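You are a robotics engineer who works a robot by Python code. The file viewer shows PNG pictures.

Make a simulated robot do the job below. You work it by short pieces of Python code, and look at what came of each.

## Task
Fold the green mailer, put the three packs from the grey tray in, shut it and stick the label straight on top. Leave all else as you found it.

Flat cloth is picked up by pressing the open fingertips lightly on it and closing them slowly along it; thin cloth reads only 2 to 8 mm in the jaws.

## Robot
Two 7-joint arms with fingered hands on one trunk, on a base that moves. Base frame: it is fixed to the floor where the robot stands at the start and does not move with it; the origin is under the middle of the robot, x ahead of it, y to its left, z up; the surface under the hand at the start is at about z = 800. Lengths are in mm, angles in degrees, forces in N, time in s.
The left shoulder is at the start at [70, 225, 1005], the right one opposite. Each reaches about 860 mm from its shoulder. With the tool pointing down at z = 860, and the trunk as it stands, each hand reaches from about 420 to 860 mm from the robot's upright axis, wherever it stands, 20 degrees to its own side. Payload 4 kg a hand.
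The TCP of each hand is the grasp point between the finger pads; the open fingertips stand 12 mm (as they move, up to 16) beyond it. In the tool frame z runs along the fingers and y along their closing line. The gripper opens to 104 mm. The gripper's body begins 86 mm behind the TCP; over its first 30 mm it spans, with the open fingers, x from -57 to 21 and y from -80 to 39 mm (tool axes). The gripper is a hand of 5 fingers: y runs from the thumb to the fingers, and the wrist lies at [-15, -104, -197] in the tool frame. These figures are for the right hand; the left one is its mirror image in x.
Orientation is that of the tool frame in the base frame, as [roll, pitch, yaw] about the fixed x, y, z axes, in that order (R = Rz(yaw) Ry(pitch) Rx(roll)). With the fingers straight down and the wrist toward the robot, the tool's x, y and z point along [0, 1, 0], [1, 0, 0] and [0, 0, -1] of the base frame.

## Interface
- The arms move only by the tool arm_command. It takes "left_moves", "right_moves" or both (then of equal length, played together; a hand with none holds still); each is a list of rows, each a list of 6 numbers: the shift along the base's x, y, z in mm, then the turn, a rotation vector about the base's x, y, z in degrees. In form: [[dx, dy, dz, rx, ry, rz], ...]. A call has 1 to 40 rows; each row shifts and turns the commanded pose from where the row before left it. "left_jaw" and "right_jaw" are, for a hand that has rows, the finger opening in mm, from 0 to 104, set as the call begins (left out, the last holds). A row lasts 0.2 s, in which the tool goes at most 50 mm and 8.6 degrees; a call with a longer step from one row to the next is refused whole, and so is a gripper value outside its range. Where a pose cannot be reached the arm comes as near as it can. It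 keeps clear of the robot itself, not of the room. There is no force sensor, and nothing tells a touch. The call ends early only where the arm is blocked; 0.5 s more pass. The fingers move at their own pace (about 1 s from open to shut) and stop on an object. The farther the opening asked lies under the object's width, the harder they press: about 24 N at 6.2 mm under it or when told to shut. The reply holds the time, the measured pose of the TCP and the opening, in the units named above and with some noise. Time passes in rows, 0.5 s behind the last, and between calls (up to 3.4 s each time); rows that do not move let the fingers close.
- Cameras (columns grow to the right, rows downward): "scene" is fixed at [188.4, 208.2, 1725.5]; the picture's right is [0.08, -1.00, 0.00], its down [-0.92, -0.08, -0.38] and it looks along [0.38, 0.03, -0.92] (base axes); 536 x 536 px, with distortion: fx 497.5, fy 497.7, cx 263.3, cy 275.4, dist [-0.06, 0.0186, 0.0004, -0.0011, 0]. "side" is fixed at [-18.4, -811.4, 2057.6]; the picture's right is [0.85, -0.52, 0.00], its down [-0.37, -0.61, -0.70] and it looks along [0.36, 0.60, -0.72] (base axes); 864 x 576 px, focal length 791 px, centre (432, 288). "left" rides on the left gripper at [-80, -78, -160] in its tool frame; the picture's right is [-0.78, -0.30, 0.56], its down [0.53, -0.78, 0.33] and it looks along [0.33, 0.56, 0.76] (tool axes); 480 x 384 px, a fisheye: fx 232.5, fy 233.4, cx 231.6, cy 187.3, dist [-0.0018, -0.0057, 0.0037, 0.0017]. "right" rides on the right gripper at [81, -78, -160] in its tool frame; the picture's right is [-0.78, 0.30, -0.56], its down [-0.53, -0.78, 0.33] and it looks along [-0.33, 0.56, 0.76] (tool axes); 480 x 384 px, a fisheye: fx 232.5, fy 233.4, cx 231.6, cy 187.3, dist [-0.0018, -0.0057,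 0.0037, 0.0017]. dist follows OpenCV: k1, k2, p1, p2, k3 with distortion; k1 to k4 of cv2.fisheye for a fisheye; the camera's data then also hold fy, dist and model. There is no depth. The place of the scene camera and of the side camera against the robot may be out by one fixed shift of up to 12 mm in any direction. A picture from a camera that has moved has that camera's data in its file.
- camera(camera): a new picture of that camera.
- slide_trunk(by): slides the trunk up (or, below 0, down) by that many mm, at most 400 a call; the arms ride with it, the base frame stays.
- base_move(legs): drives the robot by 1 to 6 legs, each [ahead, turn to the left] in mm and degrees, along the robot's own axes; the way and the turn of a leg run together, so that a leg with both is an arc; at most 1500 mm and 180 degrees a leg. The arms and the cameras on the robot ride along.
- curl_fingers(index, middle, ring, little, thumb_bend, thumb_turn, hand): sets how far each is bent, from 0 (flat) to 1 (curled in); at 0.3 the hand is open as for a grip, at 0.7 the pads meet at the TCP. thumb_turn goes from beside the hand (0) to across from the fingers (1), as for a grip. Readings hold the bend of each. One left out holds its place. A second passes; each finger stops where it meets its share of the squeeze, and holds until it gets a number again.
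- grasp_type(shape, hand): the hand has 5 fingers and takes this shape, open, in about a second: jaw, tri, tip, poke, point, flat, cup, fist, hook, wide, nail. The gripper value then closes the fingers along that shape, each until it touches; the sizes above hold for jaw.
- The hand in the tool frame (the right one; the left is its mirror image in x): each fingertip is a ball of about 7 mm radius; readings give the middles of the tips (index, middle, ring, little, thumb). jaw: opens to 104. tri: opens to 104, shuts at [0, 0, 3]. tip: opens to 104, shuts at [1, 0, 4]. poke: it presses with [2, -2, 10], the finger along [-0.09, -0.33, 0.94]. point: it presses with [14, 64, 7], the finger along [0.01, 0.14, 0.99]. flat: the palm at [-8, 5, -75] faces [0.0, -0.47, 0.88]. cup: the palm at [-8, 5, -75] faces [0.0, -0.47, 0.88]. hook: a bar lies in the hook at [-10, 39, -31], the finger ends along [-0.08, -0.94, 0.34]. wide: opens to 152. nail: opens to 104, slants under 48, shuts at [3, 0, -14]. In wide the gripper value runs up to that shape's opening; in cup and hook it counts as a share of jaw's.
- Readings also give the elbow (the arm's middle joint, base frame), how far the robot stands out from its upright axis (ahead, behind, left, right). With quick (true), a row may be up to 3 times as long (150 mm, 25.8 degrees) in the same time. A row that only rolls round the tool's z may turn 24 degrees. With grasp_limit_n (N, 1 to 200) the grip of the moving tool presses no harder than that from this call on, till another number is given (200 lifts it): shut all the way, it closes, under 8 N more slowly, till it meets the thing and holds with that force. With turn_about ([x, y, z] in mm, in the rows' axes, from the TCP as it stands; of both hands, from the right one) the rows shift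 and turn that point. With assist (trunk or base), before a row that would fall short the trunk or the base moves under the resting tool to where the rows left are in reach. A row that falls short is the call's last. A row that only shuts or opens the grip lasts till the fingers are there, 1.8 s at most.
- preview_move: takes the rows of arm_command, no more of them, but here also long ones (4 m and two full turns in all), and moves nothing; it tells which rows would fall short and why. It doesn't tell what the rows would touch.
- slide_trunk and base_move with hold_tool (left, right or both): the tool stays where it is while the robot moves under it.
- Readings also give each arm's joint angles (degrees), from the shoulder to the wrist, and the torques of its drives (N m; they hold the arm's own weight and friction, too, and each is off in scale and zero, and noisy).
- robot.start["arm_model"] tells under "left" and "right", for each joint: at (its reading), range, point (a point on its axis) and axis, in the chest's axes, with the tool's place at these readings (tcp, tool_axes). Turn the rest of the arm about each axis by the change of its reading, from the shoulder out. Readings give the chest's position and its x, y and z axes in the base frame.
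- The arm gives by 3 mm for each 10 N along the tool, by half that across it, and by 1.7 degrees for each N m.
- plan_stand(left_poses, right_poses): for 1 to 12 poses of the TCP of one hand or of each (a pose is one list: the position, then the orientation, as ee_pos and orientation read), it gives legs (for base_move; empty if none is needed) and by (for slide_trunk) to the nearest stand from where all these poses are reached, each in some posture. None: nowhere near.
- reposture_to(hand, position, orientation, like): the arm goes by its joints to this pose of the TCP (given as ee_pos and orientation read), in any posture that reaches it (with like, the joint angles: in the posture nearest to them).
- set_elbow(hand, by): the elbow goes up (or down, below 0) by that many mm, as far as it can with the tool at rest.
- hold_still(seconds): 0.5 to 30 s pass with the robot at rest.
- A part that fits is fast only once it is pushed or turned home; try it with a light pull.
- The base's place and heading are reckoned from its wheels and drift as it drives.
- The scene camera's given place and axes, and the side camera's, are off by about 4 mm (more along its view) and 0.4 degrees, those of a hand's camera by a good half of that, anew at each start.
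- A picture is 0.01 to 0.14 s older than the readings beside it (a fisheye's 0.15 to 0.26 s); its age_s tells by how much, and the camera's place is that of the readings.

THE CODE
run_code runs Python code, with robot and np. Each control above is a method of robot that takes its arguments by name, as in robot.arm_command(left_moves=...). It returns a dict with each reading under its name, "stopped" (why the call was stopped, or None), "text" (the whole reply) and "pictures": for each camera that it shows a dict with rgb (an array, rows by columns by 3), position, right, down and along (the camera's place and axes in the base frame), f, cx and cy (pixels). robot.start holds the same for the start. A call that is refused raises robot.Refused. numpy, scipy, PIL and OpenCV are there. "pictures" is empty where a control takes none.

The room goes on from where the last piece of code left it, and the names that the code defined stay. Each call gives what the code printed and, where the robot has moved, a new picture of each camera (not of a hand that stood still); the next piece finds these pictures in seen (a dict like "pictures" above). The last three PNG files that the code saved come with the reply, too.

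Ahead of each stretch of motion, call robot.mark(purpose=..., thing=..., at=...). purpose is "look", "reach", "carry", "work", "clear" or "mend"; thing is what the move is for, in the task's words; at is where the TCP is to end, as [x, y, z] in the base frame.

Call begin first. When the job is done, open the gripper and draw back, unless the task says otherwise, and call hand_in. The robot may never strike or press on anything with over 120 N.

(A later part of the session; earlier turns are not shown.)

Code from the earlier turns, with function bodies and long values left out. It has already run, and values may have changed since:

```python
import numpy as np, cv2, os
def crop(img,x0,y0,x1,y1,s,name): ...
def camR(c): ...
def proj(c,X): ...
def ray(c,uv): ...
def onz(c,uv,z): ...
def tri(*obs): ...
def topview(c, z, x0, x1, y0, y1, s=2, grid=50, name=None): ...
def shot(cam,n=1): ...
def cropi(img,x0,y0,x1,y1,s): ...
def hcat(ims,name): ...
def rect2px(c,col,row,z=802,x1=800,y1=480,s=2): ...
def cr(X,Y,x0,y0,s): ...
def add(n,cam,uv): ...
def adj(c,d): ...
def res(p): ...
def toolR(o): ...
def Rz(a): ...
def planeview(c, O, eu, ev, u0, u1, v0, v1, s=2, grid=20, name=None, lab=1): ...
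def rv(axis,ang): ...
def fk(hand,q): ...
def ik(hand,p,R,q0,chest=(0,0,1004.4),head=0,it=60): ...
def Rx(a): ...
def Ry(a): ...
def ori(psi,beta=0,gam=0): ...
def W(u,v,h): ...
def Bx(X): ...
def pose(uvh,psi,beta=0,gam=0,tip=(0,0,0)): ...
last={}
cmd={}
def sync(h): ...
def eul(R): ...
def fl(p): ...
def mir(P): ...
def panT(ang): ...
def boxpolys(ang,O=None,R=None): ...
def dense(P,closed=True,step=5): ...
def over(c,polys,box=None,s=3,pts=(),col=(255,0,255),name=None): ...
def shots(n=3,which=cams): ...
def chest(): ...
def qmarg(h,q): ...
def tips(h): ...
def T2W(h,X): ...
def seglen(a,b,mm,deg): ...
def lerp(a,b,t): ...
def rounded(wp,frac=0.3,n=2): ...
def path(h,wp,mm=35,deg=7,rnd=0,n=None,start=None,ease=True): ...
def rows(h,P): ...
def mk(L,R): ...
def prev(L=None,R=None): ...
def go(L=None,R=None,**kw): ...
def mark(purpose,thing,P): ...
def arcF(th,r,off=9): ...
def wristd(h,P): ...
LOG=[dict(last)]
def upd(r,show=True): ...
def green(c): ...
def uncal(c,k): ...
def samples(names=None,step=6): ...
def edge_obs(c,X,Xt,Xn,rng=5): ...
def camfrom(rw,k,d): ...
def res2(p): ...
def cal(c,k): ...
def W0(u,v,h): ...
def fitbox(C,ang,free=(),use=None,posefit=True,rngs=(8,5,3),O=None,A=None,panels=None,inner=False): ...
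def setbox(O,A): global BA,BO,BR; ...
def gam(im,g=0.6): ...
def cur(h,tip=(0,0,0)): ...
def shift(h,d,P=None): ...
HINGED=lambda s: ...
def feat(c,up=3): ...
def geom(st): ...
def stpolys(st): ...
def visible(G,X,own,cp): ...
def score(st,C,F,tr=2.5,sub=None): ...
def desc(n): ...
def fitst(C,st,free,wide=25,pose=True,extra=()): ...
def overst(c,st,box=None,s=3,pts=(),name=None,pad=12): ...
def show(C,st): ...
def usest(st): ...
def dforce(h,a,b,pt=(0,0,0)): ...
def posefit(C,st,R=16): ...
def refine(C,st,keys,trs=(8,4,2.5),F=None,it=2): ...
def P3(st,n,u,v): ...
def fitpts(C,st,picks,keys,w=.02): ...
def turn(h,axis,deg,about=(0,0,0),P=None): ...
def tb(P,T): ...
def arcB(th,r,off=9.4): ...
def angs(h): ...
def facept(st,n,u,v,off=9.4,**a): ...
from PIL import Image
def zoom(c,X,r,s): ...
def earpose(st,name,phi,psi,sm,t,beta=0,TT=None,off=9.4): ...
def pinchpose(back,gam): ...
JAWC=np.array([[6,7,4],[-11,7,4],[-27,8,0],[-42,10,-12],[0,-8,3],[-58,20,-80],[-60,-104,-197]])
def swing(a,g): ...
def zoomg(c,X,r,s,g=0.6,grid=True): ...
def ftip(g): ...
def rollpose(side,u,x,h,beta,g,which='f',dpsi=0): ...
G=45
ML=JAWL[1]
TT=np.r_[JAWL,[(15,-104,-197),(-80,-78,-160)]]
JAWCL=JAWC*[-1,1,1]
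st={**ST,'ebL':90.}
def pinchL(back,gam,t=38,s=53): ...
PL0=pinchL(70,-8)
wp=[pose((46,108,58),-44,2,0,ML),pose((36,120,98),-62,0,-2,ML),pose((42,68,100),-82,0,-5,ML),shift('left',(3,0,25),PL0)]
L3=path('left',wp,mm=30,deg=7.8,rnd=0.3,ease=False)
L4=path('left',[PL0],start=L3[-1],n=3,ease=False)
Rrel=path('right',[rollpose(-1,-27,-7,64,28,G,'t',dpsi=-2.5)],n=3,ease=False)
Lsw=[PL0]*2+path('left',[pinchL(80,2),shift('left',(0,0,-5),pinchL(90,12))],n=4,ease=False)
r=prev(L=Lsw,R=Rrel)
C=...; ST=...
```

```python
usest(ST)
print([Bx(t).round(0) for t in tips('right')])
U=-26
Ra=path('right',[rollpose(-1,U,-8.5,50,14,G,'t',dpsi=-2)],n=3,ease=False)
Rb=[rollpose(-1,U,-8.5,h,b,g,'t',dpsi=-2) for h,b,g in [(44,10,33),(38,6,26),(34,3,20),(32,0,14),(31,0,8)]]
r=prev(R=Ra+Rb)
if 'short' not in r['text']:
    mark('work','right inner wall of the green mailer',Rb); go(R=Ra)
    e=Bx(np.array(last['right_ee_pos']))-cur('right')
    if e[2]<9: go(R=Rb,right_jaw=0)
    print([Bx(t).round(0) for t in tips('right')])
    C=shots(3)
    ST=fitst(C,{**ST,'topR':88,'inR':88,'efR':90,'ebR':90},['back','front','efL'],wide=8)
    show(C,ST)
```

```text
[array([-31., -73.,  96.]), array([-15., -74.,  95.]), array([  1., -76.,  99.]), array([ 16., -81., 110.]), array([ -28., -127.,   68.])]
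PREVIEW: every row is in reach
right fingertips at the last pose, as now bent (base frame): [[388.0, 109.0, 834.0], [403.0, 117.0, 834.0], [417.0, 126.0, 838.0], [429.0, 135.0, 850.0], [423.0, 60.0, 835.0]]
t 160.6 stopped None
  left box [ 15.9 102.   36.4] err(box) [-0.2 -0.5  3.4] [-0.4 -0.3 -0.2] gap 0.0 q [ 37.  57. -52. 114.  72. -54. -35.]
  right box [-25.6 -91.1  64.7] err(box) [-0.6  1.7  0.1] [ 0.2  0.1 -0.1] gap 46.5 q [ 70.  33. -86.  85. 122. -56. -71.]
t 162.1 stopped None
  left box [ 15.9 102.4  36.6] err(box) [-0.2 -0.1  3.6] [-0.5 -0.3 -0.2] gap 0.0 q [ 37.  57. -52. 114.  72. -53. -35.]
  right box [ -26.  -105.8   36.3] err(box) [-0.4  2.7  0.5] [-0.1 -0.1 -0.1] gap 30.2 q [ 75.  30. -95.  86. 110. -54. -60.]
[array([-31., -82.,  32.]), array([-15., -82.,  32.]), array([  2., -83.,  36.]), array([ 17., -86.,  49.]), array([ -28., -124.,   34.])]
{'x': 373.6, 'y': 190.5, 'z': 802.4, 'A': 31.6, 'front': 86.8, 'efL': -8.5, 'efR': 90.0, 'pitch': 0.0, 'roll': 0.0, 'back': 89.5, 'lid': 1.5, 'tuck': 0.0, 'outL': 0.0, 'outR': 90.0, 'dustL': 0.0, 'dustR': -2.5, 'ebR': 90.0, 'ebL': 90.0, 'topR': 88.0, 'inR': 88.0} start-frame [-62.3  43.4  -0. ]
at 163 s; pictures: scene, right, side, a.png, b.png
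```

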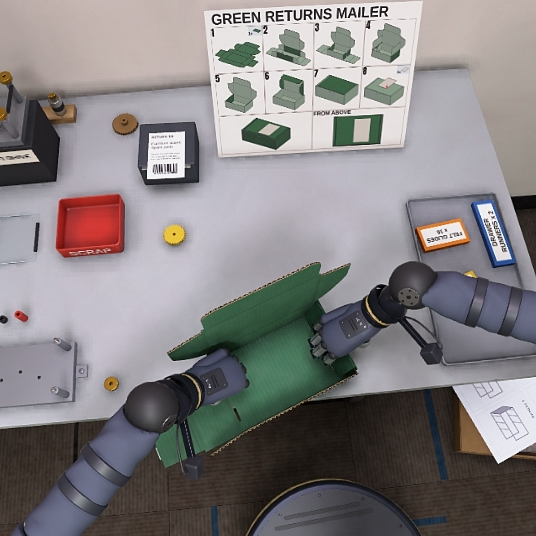

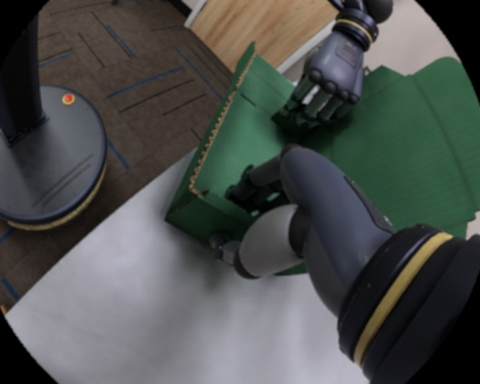

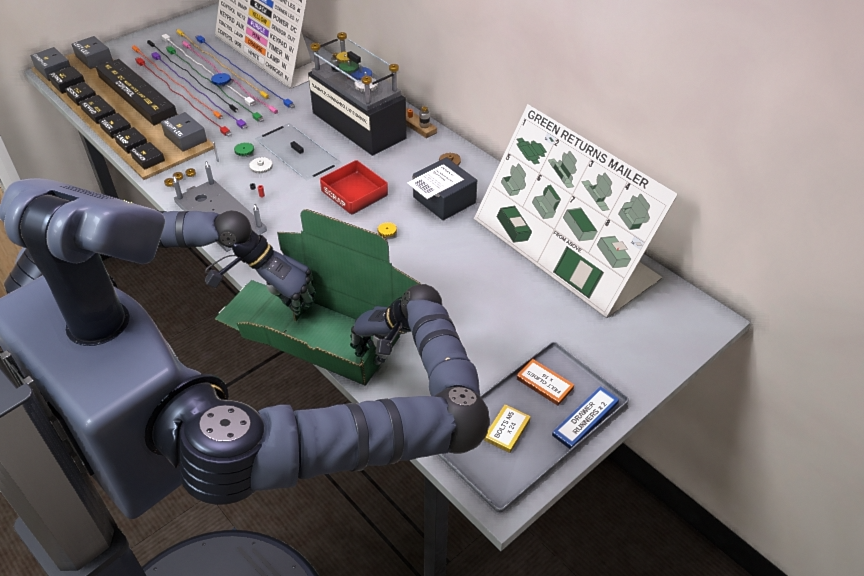

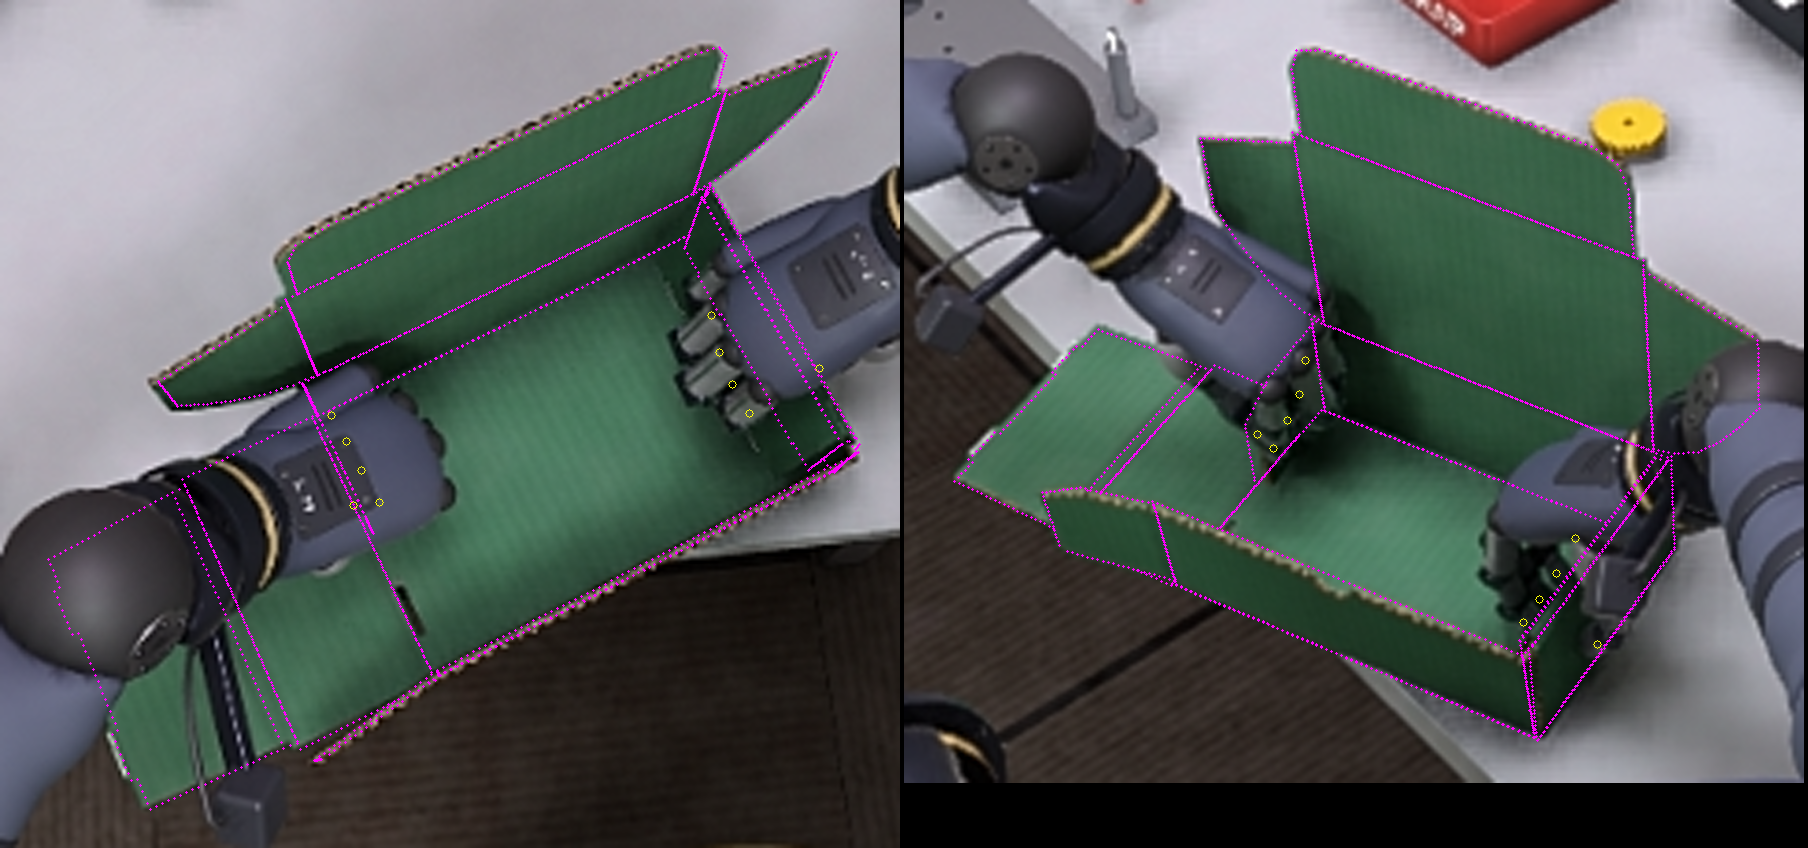

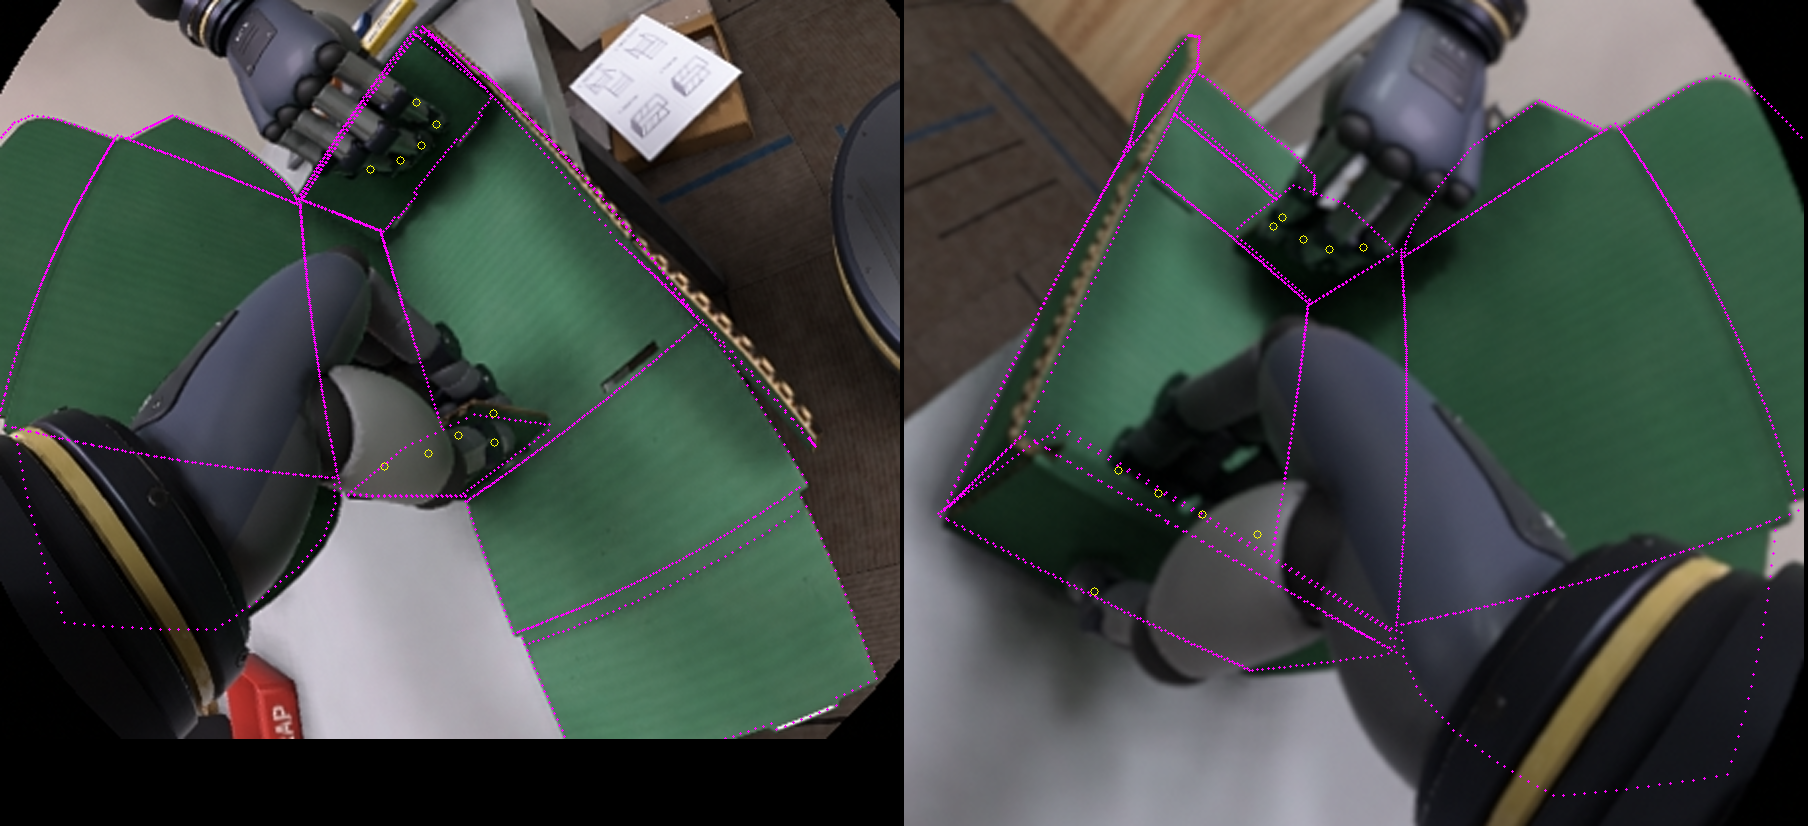

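```python
usest(ST)
C=shots(4)
X=W(0,-100,35)
hcat([zoomg(C['scene'],X,56,8,.5),zoomg(C['side'],X,56,8,.5)],'a.png')
hcat([zoomg(C['left'],X,64,7,.45),zoomg(C['right'],W(-40,-105,45),75,6,.45)],'b.png')
```

```text
origin 272 285 scale 8
origin 319 291 scale 8
origin 131 29 scale 7
origin 144 140 scale 6
at 163 s; pictures: a.png, b.png
```

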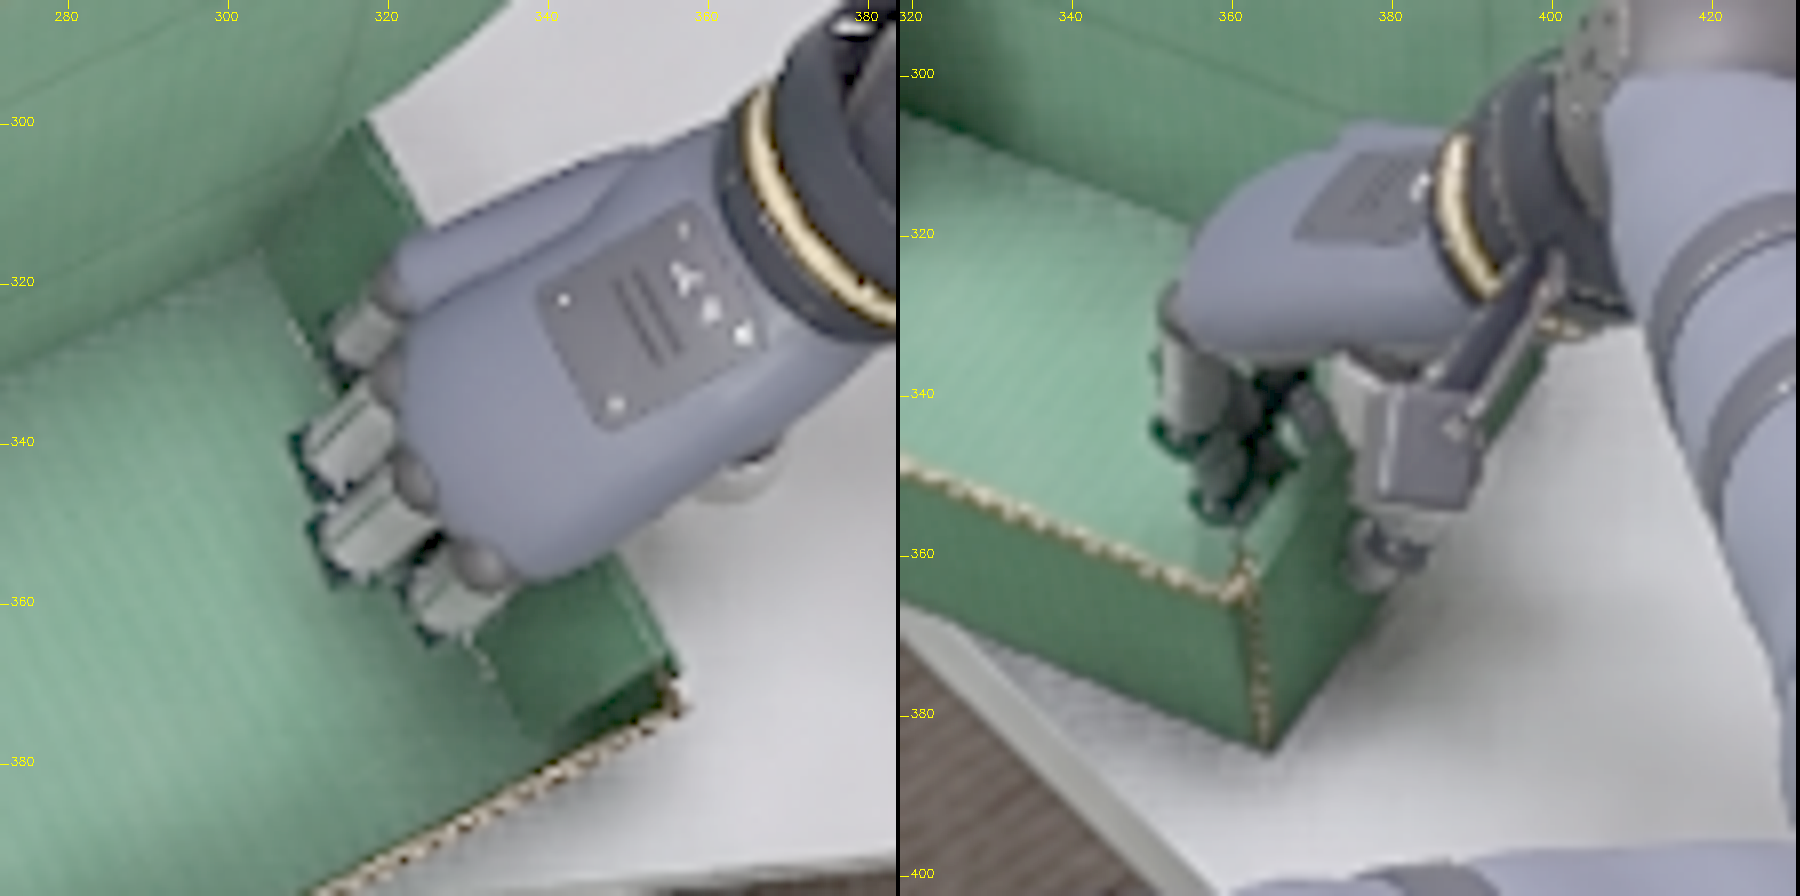

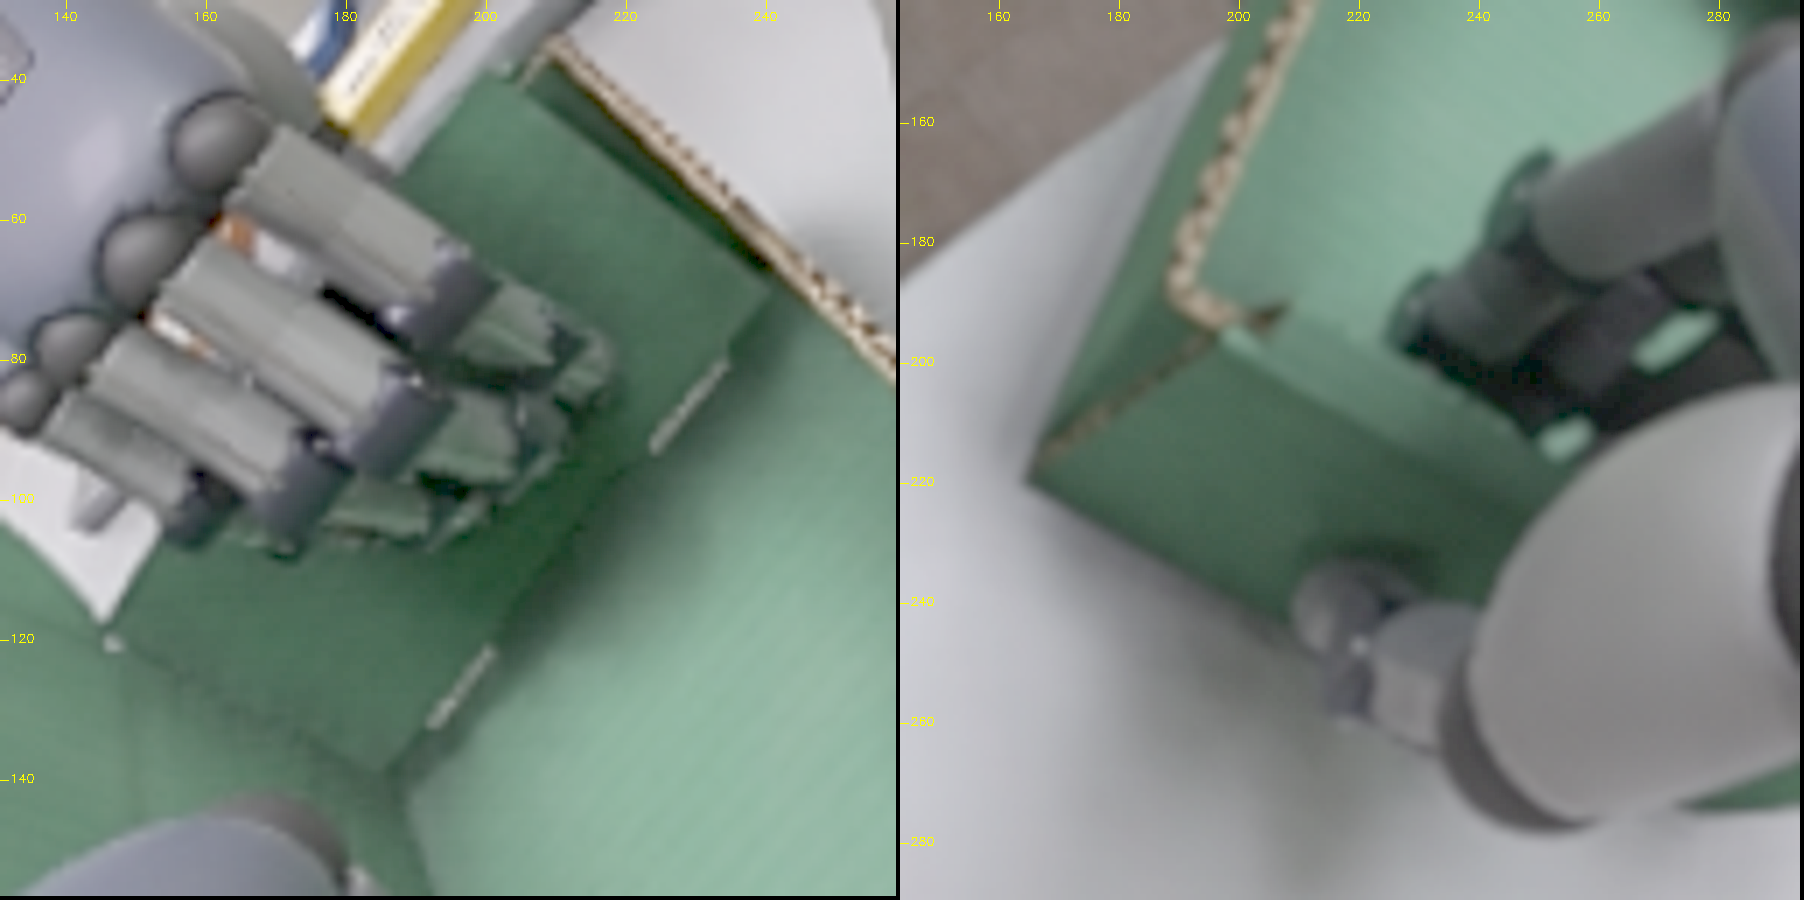

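```python
picks=[('left','inR',-65,-258,(240.8,70.2)),('left','inR',65,-258,(184.5,138.5)),('left','inR',-68,-190,(203.6,40.2)),('left','front',-141,-109,(209.5,34.5)),
('scene','inR',-65,-258,(338.1,376.4)),('scene','inR',65,-258,(303.8,315.5)),('scene','inR',-68,-190,(354,367.6)),('scene','outR',-72,-183,(356.8,368.5)),('scene','front',-141,-109,(356.8,373.3)),
('right','base',-72,-112,(164.3,219.5)),('right','outR',-72,-183,(197.2,195.8)),('right','front',-141,-109,(189.8,187.8)),
('side','base',-72,-112,(364.5,384.3)),('side','front',-141,-109,(360.8,365.3)),('side','outR',-72,-183,(362.3,363))]
s=fitpts(C,{**ST,'topR':70,'inR':85},picks,['x','y','A','outR','front','topR','inR'])
for k,n,u,v,uv in picks: print(k,n,u,v,(np.ravel(proj(C[k],P3(s,n,u,v)))[:2]-uv).round(1))
print(Bx(P3(s,'inR',0,-258)),Bx(P3(s,'inR',0,-190)),Bx(P3(s,'outR',0,-183)))
print(last['right_bend'],last['right_fingertips'],last['right_joint torques'])
for L in LOG[-5:]: print(L['time_s'],L['right_finger_gap'],L['right_bend'])
```

```text
rms 1.08 {'x': 379.1, 'y': 190.3, 'z': 802.4, 'A': 30.5, 'front': 83.2, 'efL': -8.5, 'efR': 90.0, 'pitch': 0.0, 'roll': 0.0, 'back': 89.5, 'lid': 1.5, 'tuck': 0.0, 'outL': 0.0, 'outR': 88.9, 'dustL': 0.0, 'dustR': -2.5, 'ebR': 90.0, 'ebL': 90.0, 'topR': 75.7, 'inR': 89.2}
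left inR -65 -258 [0.1 1.1]
left inR 65 -258 [1.  0.3]
left inR -68 -190 [-2.7 -0.9]
left front -141 -109 [-2.1 -1.4]
scene inR -65 -258 [0.1 0.9]
scene inR 65 -258 [2.2 1. ]
scene inR -68 -190 [-0.1 -0.5]
scene outR -72 -183 [ 1.7 -1. ]
scene front -141 -109 [ 1.7 -1. ]
right base -72 -112 [-1.   0.1]
right outR -72 -183 [ 1.9 -0.3]
right front -141 -109 [ 0.5 -1.6]
side base -72 -112 [0.5 1.2]
side front -141 -109 [-1.1 -0.1]
side outR -72 -183 [ 0.9 -0.4]
[  2.82 -90.02   7.14] [   2.45 -109.     72.69] [   2.31 -115.94   72.11]
[0.58, 0.57, 0.57, 0.62, 0.6, 1.0] [[6.1, 23.1, 4.2], [-10.5, 24.2, 4.1], [-26.8, 23.7, -0.2], [-42.7, 21.5, -12.4], [1.2, -18.4, 1.9]] [16.04, 3.3, 6.4, 0.25, -0.21, -0.05, -0.17]
153.9 45.8 [0.53, 0.5, 0.55, 0.55, 0.54, 1.0]
157.0 46.2 [0.53, 0.5, 0.55, 0.55, 0.53, 1.0]
159.5 45.4 [0.53, 0.53, 0.53, 0.53, 0.52, 1.0]
160.6 46.5 [0.53, 0.52, 0.53, 0.53, 0.51, 1.0]
162.1 30.2 [0.58, 0.57, 0.57, 0.62, 0.6, 1.0]
at 163 s; pictures: none, as the robot has not moved
```

```python
upd(robot.hold_still(seconds=0.6))
print(last['right_bend'],last['right_fingertips'],last['right_joint torques'])
print([Bx(t).round(0) for t in tips('right')])
C=shots(3,['left','right'])
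hcat([zoomg(C['left'],X,64,7,.45),zoomg(C['right'],W(-40,-105,45),75,6,.45)],'b.png')
```

```text
t 164.0 stopped None
  left box [ 15.5 103.6  35.9] err(box) [-0.8 -0.5  2.9] [-0.5 -0.3 -0.3] gap 0.0 q [ 37.  57. -52. 114.  72. -53. -35.]
  right box [ -26.8 -107.3   33.9] err(box) [-1.8 -0.3 -1.9] [-0.1  0.  -0. ] gap 18.4 q [ 75.  30. -95.  86. 110. -55. -61.]
[0.63, 0.62, 0.62, 0.66, 0.63, 1.0] [[6.0, 15.8, 4.9], [-10.8, 17.9, 4.2], [-26.9, 17.8, -0.7], [-43.5, 15.1, -12.3], [0.6, -11.2, 1.0]] [17.06, 2.55, 7.84, 0.93, 0.36, 0.37, -0.07]
[array([-32., -91.,  29.]), array([-15., -90.,  30.]), array([  1., -90.,  35.]), array([ 17., -94.,  46.]), array([ -28., -118.,   33.])]
origin 131 29 scale 7
origin 142 138 scale 6
at 164 s; pictures: scene, side, b.png
```

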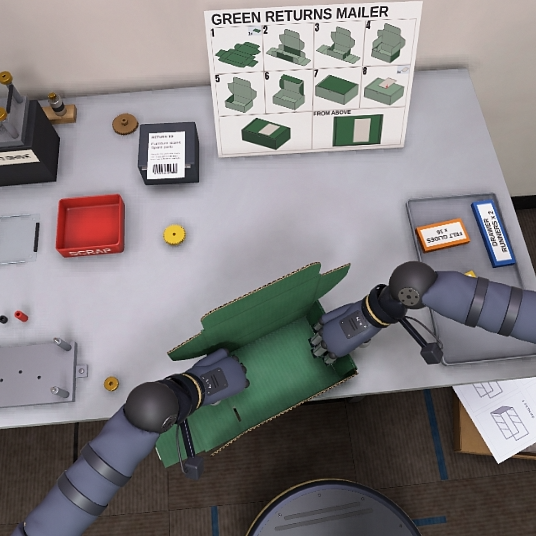

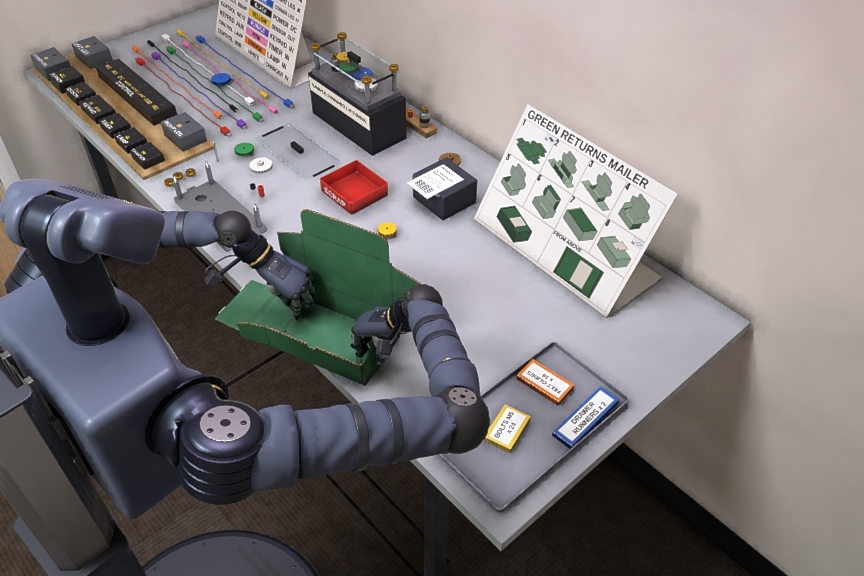

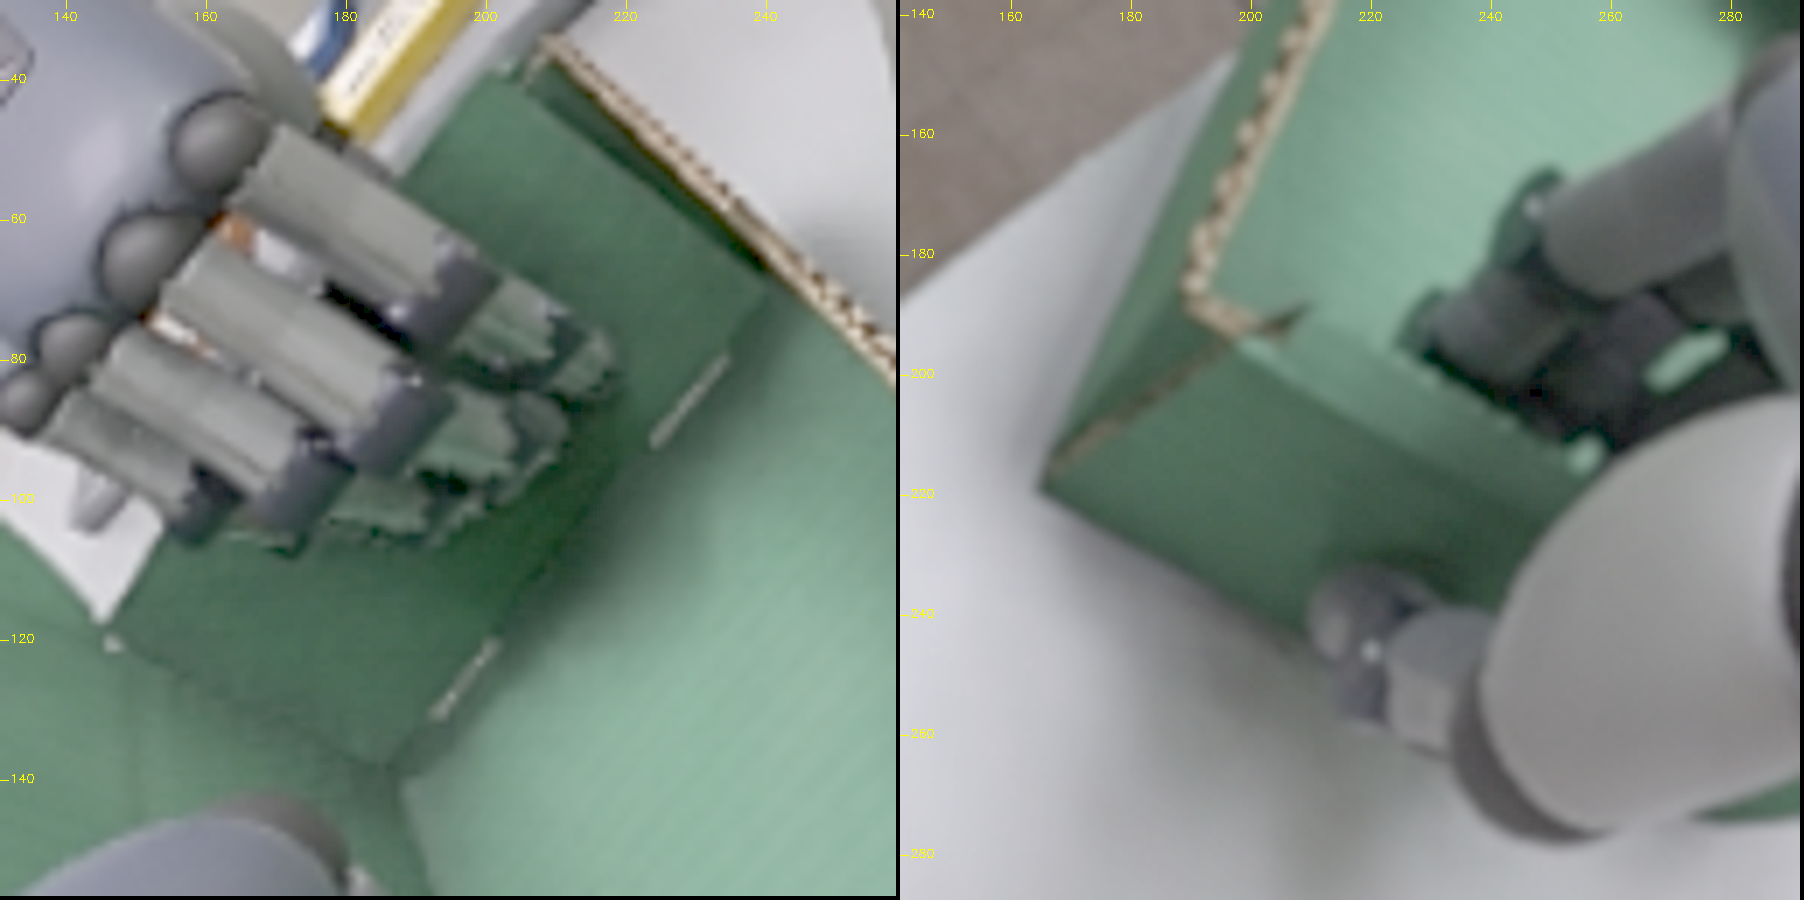

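```python
b0=angs('right');print(b0)
Pq=turn('right',(1,0,0),11,about=(0,-11,2))
print(tb(cmd['right'],[(0,17,4),(0,-11,2)]),tb(Pq,[(0,17,4),(0,-11,2)]))
Rc=path('right',[Pq],n=3,ease=False)
mark('work','right inner wall of the green mailer',Rc); go(R=Rc+[Pq])
print(last['right_bend'],last['right_fingertips'])
C=shots(3)
hcat([zoomg(C['left'],X,64,7,.45),zoomg(C['right'],W(-40,-105,45),75,6,.45)],'b.png')
```

```text
[88.1 -0.   0. ]
[[ -24.  -90.   32.]
 [ -25. -118.   34.]] [[ -24.  -90.   37.]
 [ -25. -118.   34.]]
t 165.1 stopped None
  left box [ 15.6 103.4  36. ] err(box) [-0.8 -0.6  3. ] [-0.4 -0.3 -0.2] gap 0.0 q [ 37.  57. -52. 114.  72. -53. -35.]
  right box [ -27.4 -107.3   36.3] err(box) [-2.4  0.3 -1.6] [-0.6  0.2  0.4] gap 16.0 q [ 69.  33. -88.  83. 120. -56. -72.]
[0.63, 0.63, 0.63, 0.65, 0.65, 1.0] [[6.7, 14.7, 4.0], [-10.9, 16.5, 3.9], [-26.6, 16.8, -0.5], [-42.8, 17.3, -11.6], [1.0, -10.8, 1.1]]
origin 130 29 scale 7
origin 143 136 scale 6
at 165 s; pictures: scene, right, side, b.png
```

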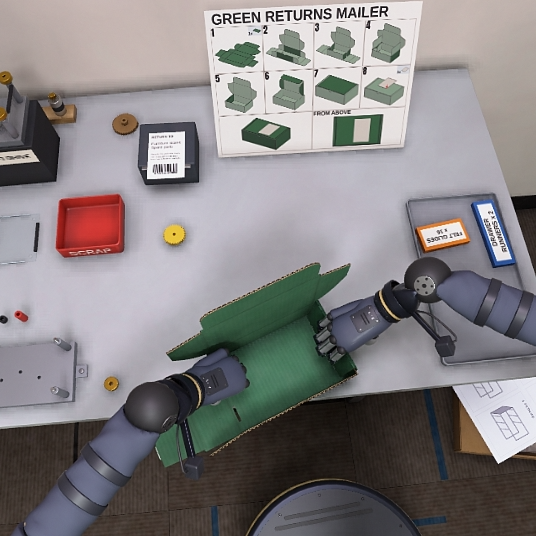

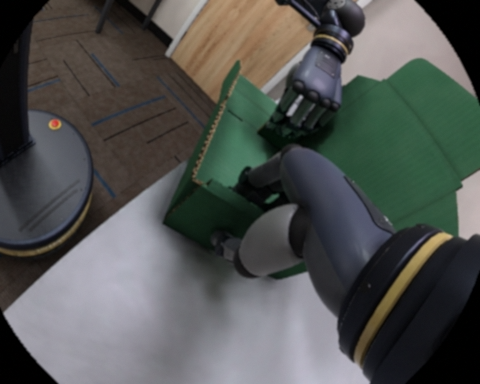

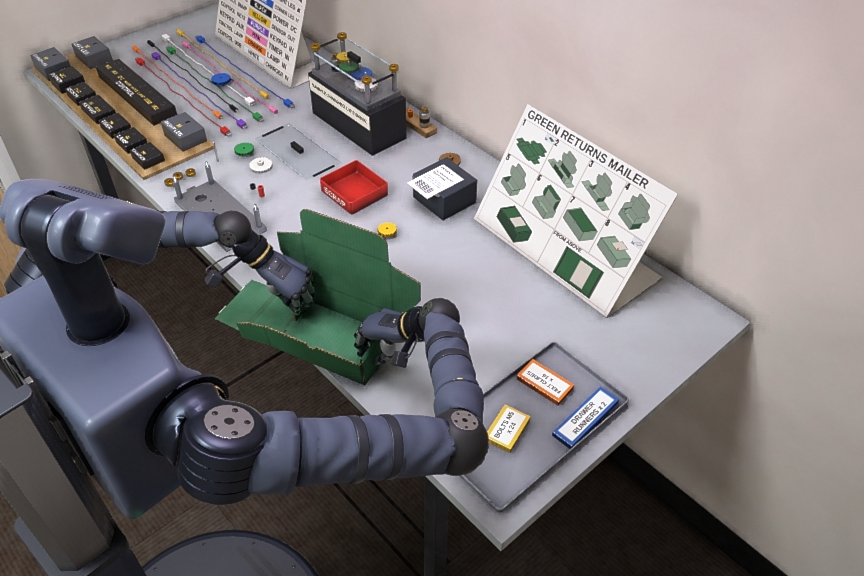

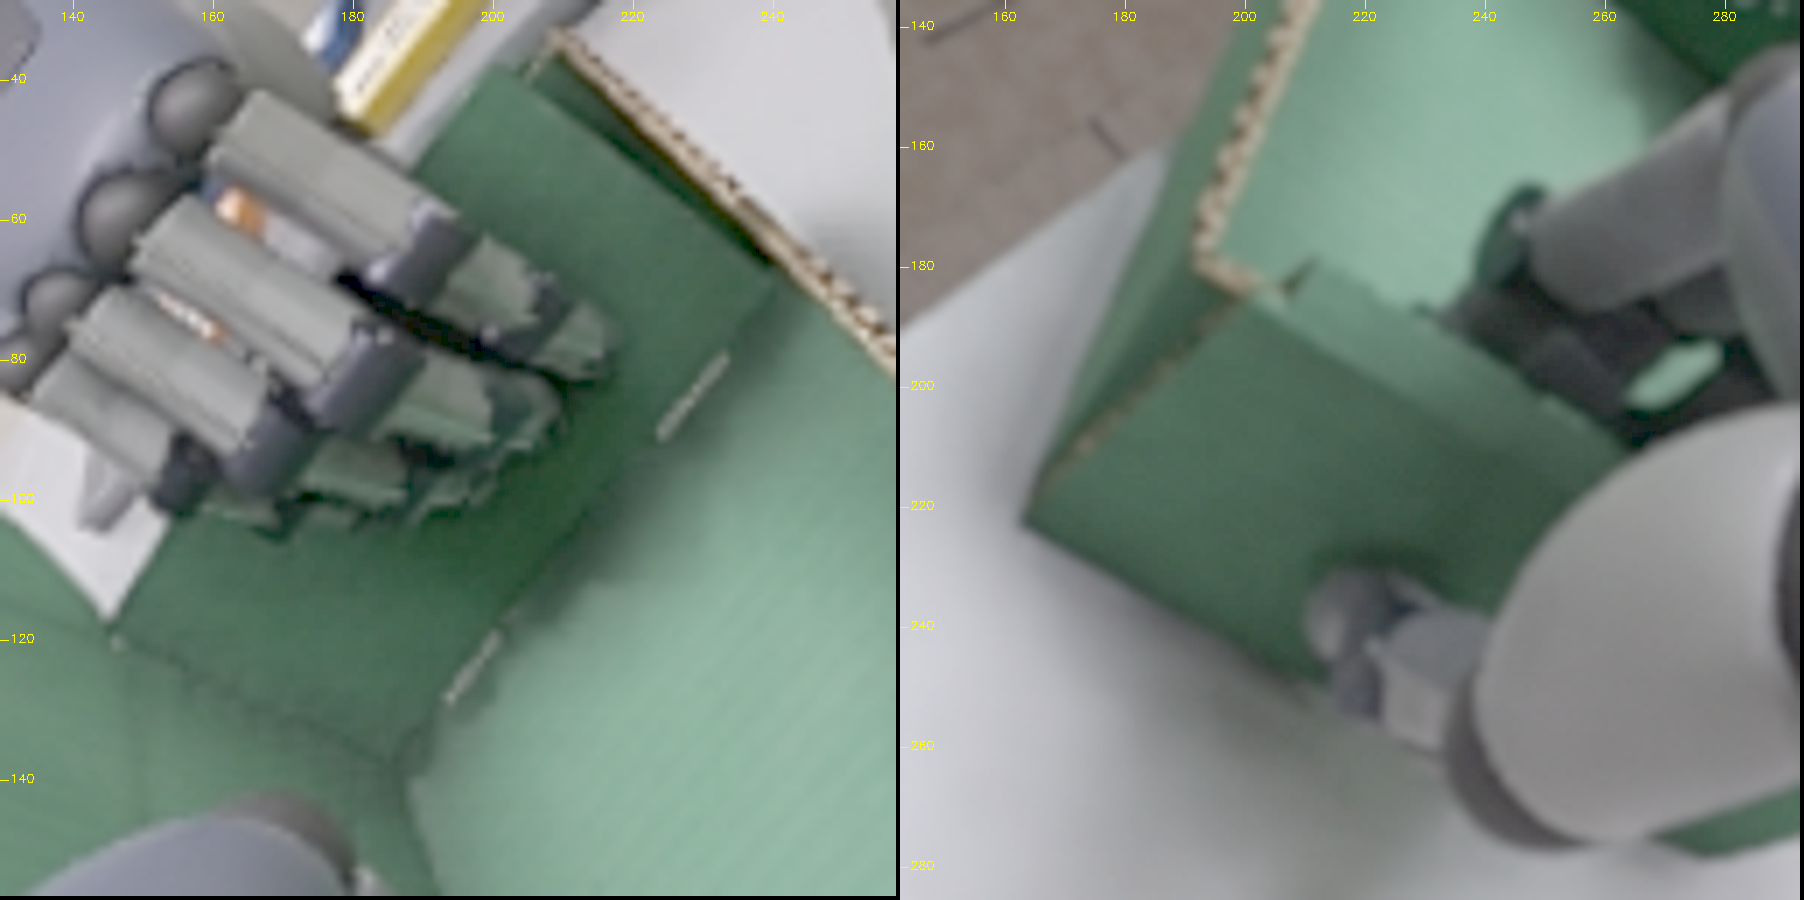

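```python
C=shots(8)
def zov(c,X,r,s,st=None,g=.45,names=None):
    x,y=np.ravel(proj(c,np.array(X)))[:2]; x0,y0=int(x-r),int(y-r)
    im=Image.fromarray(c['rgb']).crop((x0,y0,x0+2*r,y0+2*r)).resize((2*r*s,2*r*s),Image.BICUBIC)
    a=(np.array(im)/255.)**g; lo,hi=np.percentile(a,[1,97]); a=(np.clip((a-lo)/(hi-lo),0,1)*255).astype('uint8').copy()
    print('origin',x0,y0,'scale',s)
    if st is not None:
        for poly in names:
            P=np.array([np.ravel(proj(c,P3(st,*q)))[:2] for q in poly]); Q=((P-[x0,y0]+.5)*s).astype(int)
            for q in Q: cv2.circle(a,tuple(q),3,(255,0,255),1)
    return a
s1=fitst({k:C[k] for k in ['scene','side','left']},{**ST,'front':83.5,'topR':70,'inR':95},['back'],wide=4)
pl=[[('inR',-68,-190),('inR',-65,-258),('inR',-52,-261),('inR',-23,-261),('inR',23,-261),('inR',52,-261),('inR',65,-258),('inR',68,-190),('outR',-72,-183),('outR',72,-183),('front',-141,-109),('base',71,-109),('base',-71,-109),('base',71,-60),('base',71,-85)]]
hcat([zov(C['left'],W(0,-100,30),64,7),zov(C['left'],W(0,-100,30),64,7,s1,names=pl)],'a.png')
hcat([zov(C['scene'],W(0,-100,35),50,9),zov(C['scene'],W(0,-100,35),50,9,s1,names=pl)],'b.png')
hcat([zov(C['right'],W(-66,-108,65),32,14),zov(C['side'],W(-66,-108,55),22,20)],'c.png')
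```

```text
{'x': 373.1, 'y': 192.5, 'z': 802.4, 'A': 31.7, 'front': 83.5, 'efL': -8.5, 'efR': 90.0, 'pitch': 0.0, 'roll': 0.0, 'back': 90.0, 'lid': 1.5, 'tuck': 0.0, 'outL': 0.0, 'outR': 90.0, 'dustL': 0.0, 'dustR': -2.5, 'ebR': 90.0, 'ebL': 90.0, 'topR': 70.0, 'inR': 95.0} start-frame [-62.2  45.4  -0. ]
origin 133 30 scale 7
origin 133 30 scale 7
origin 278 291 scale 9
origin 278 291 scale 9
origin 171 153 scale 14
origin 339 343 scale 20
at 165 s; pictures: a.png, b.png, c.png
```

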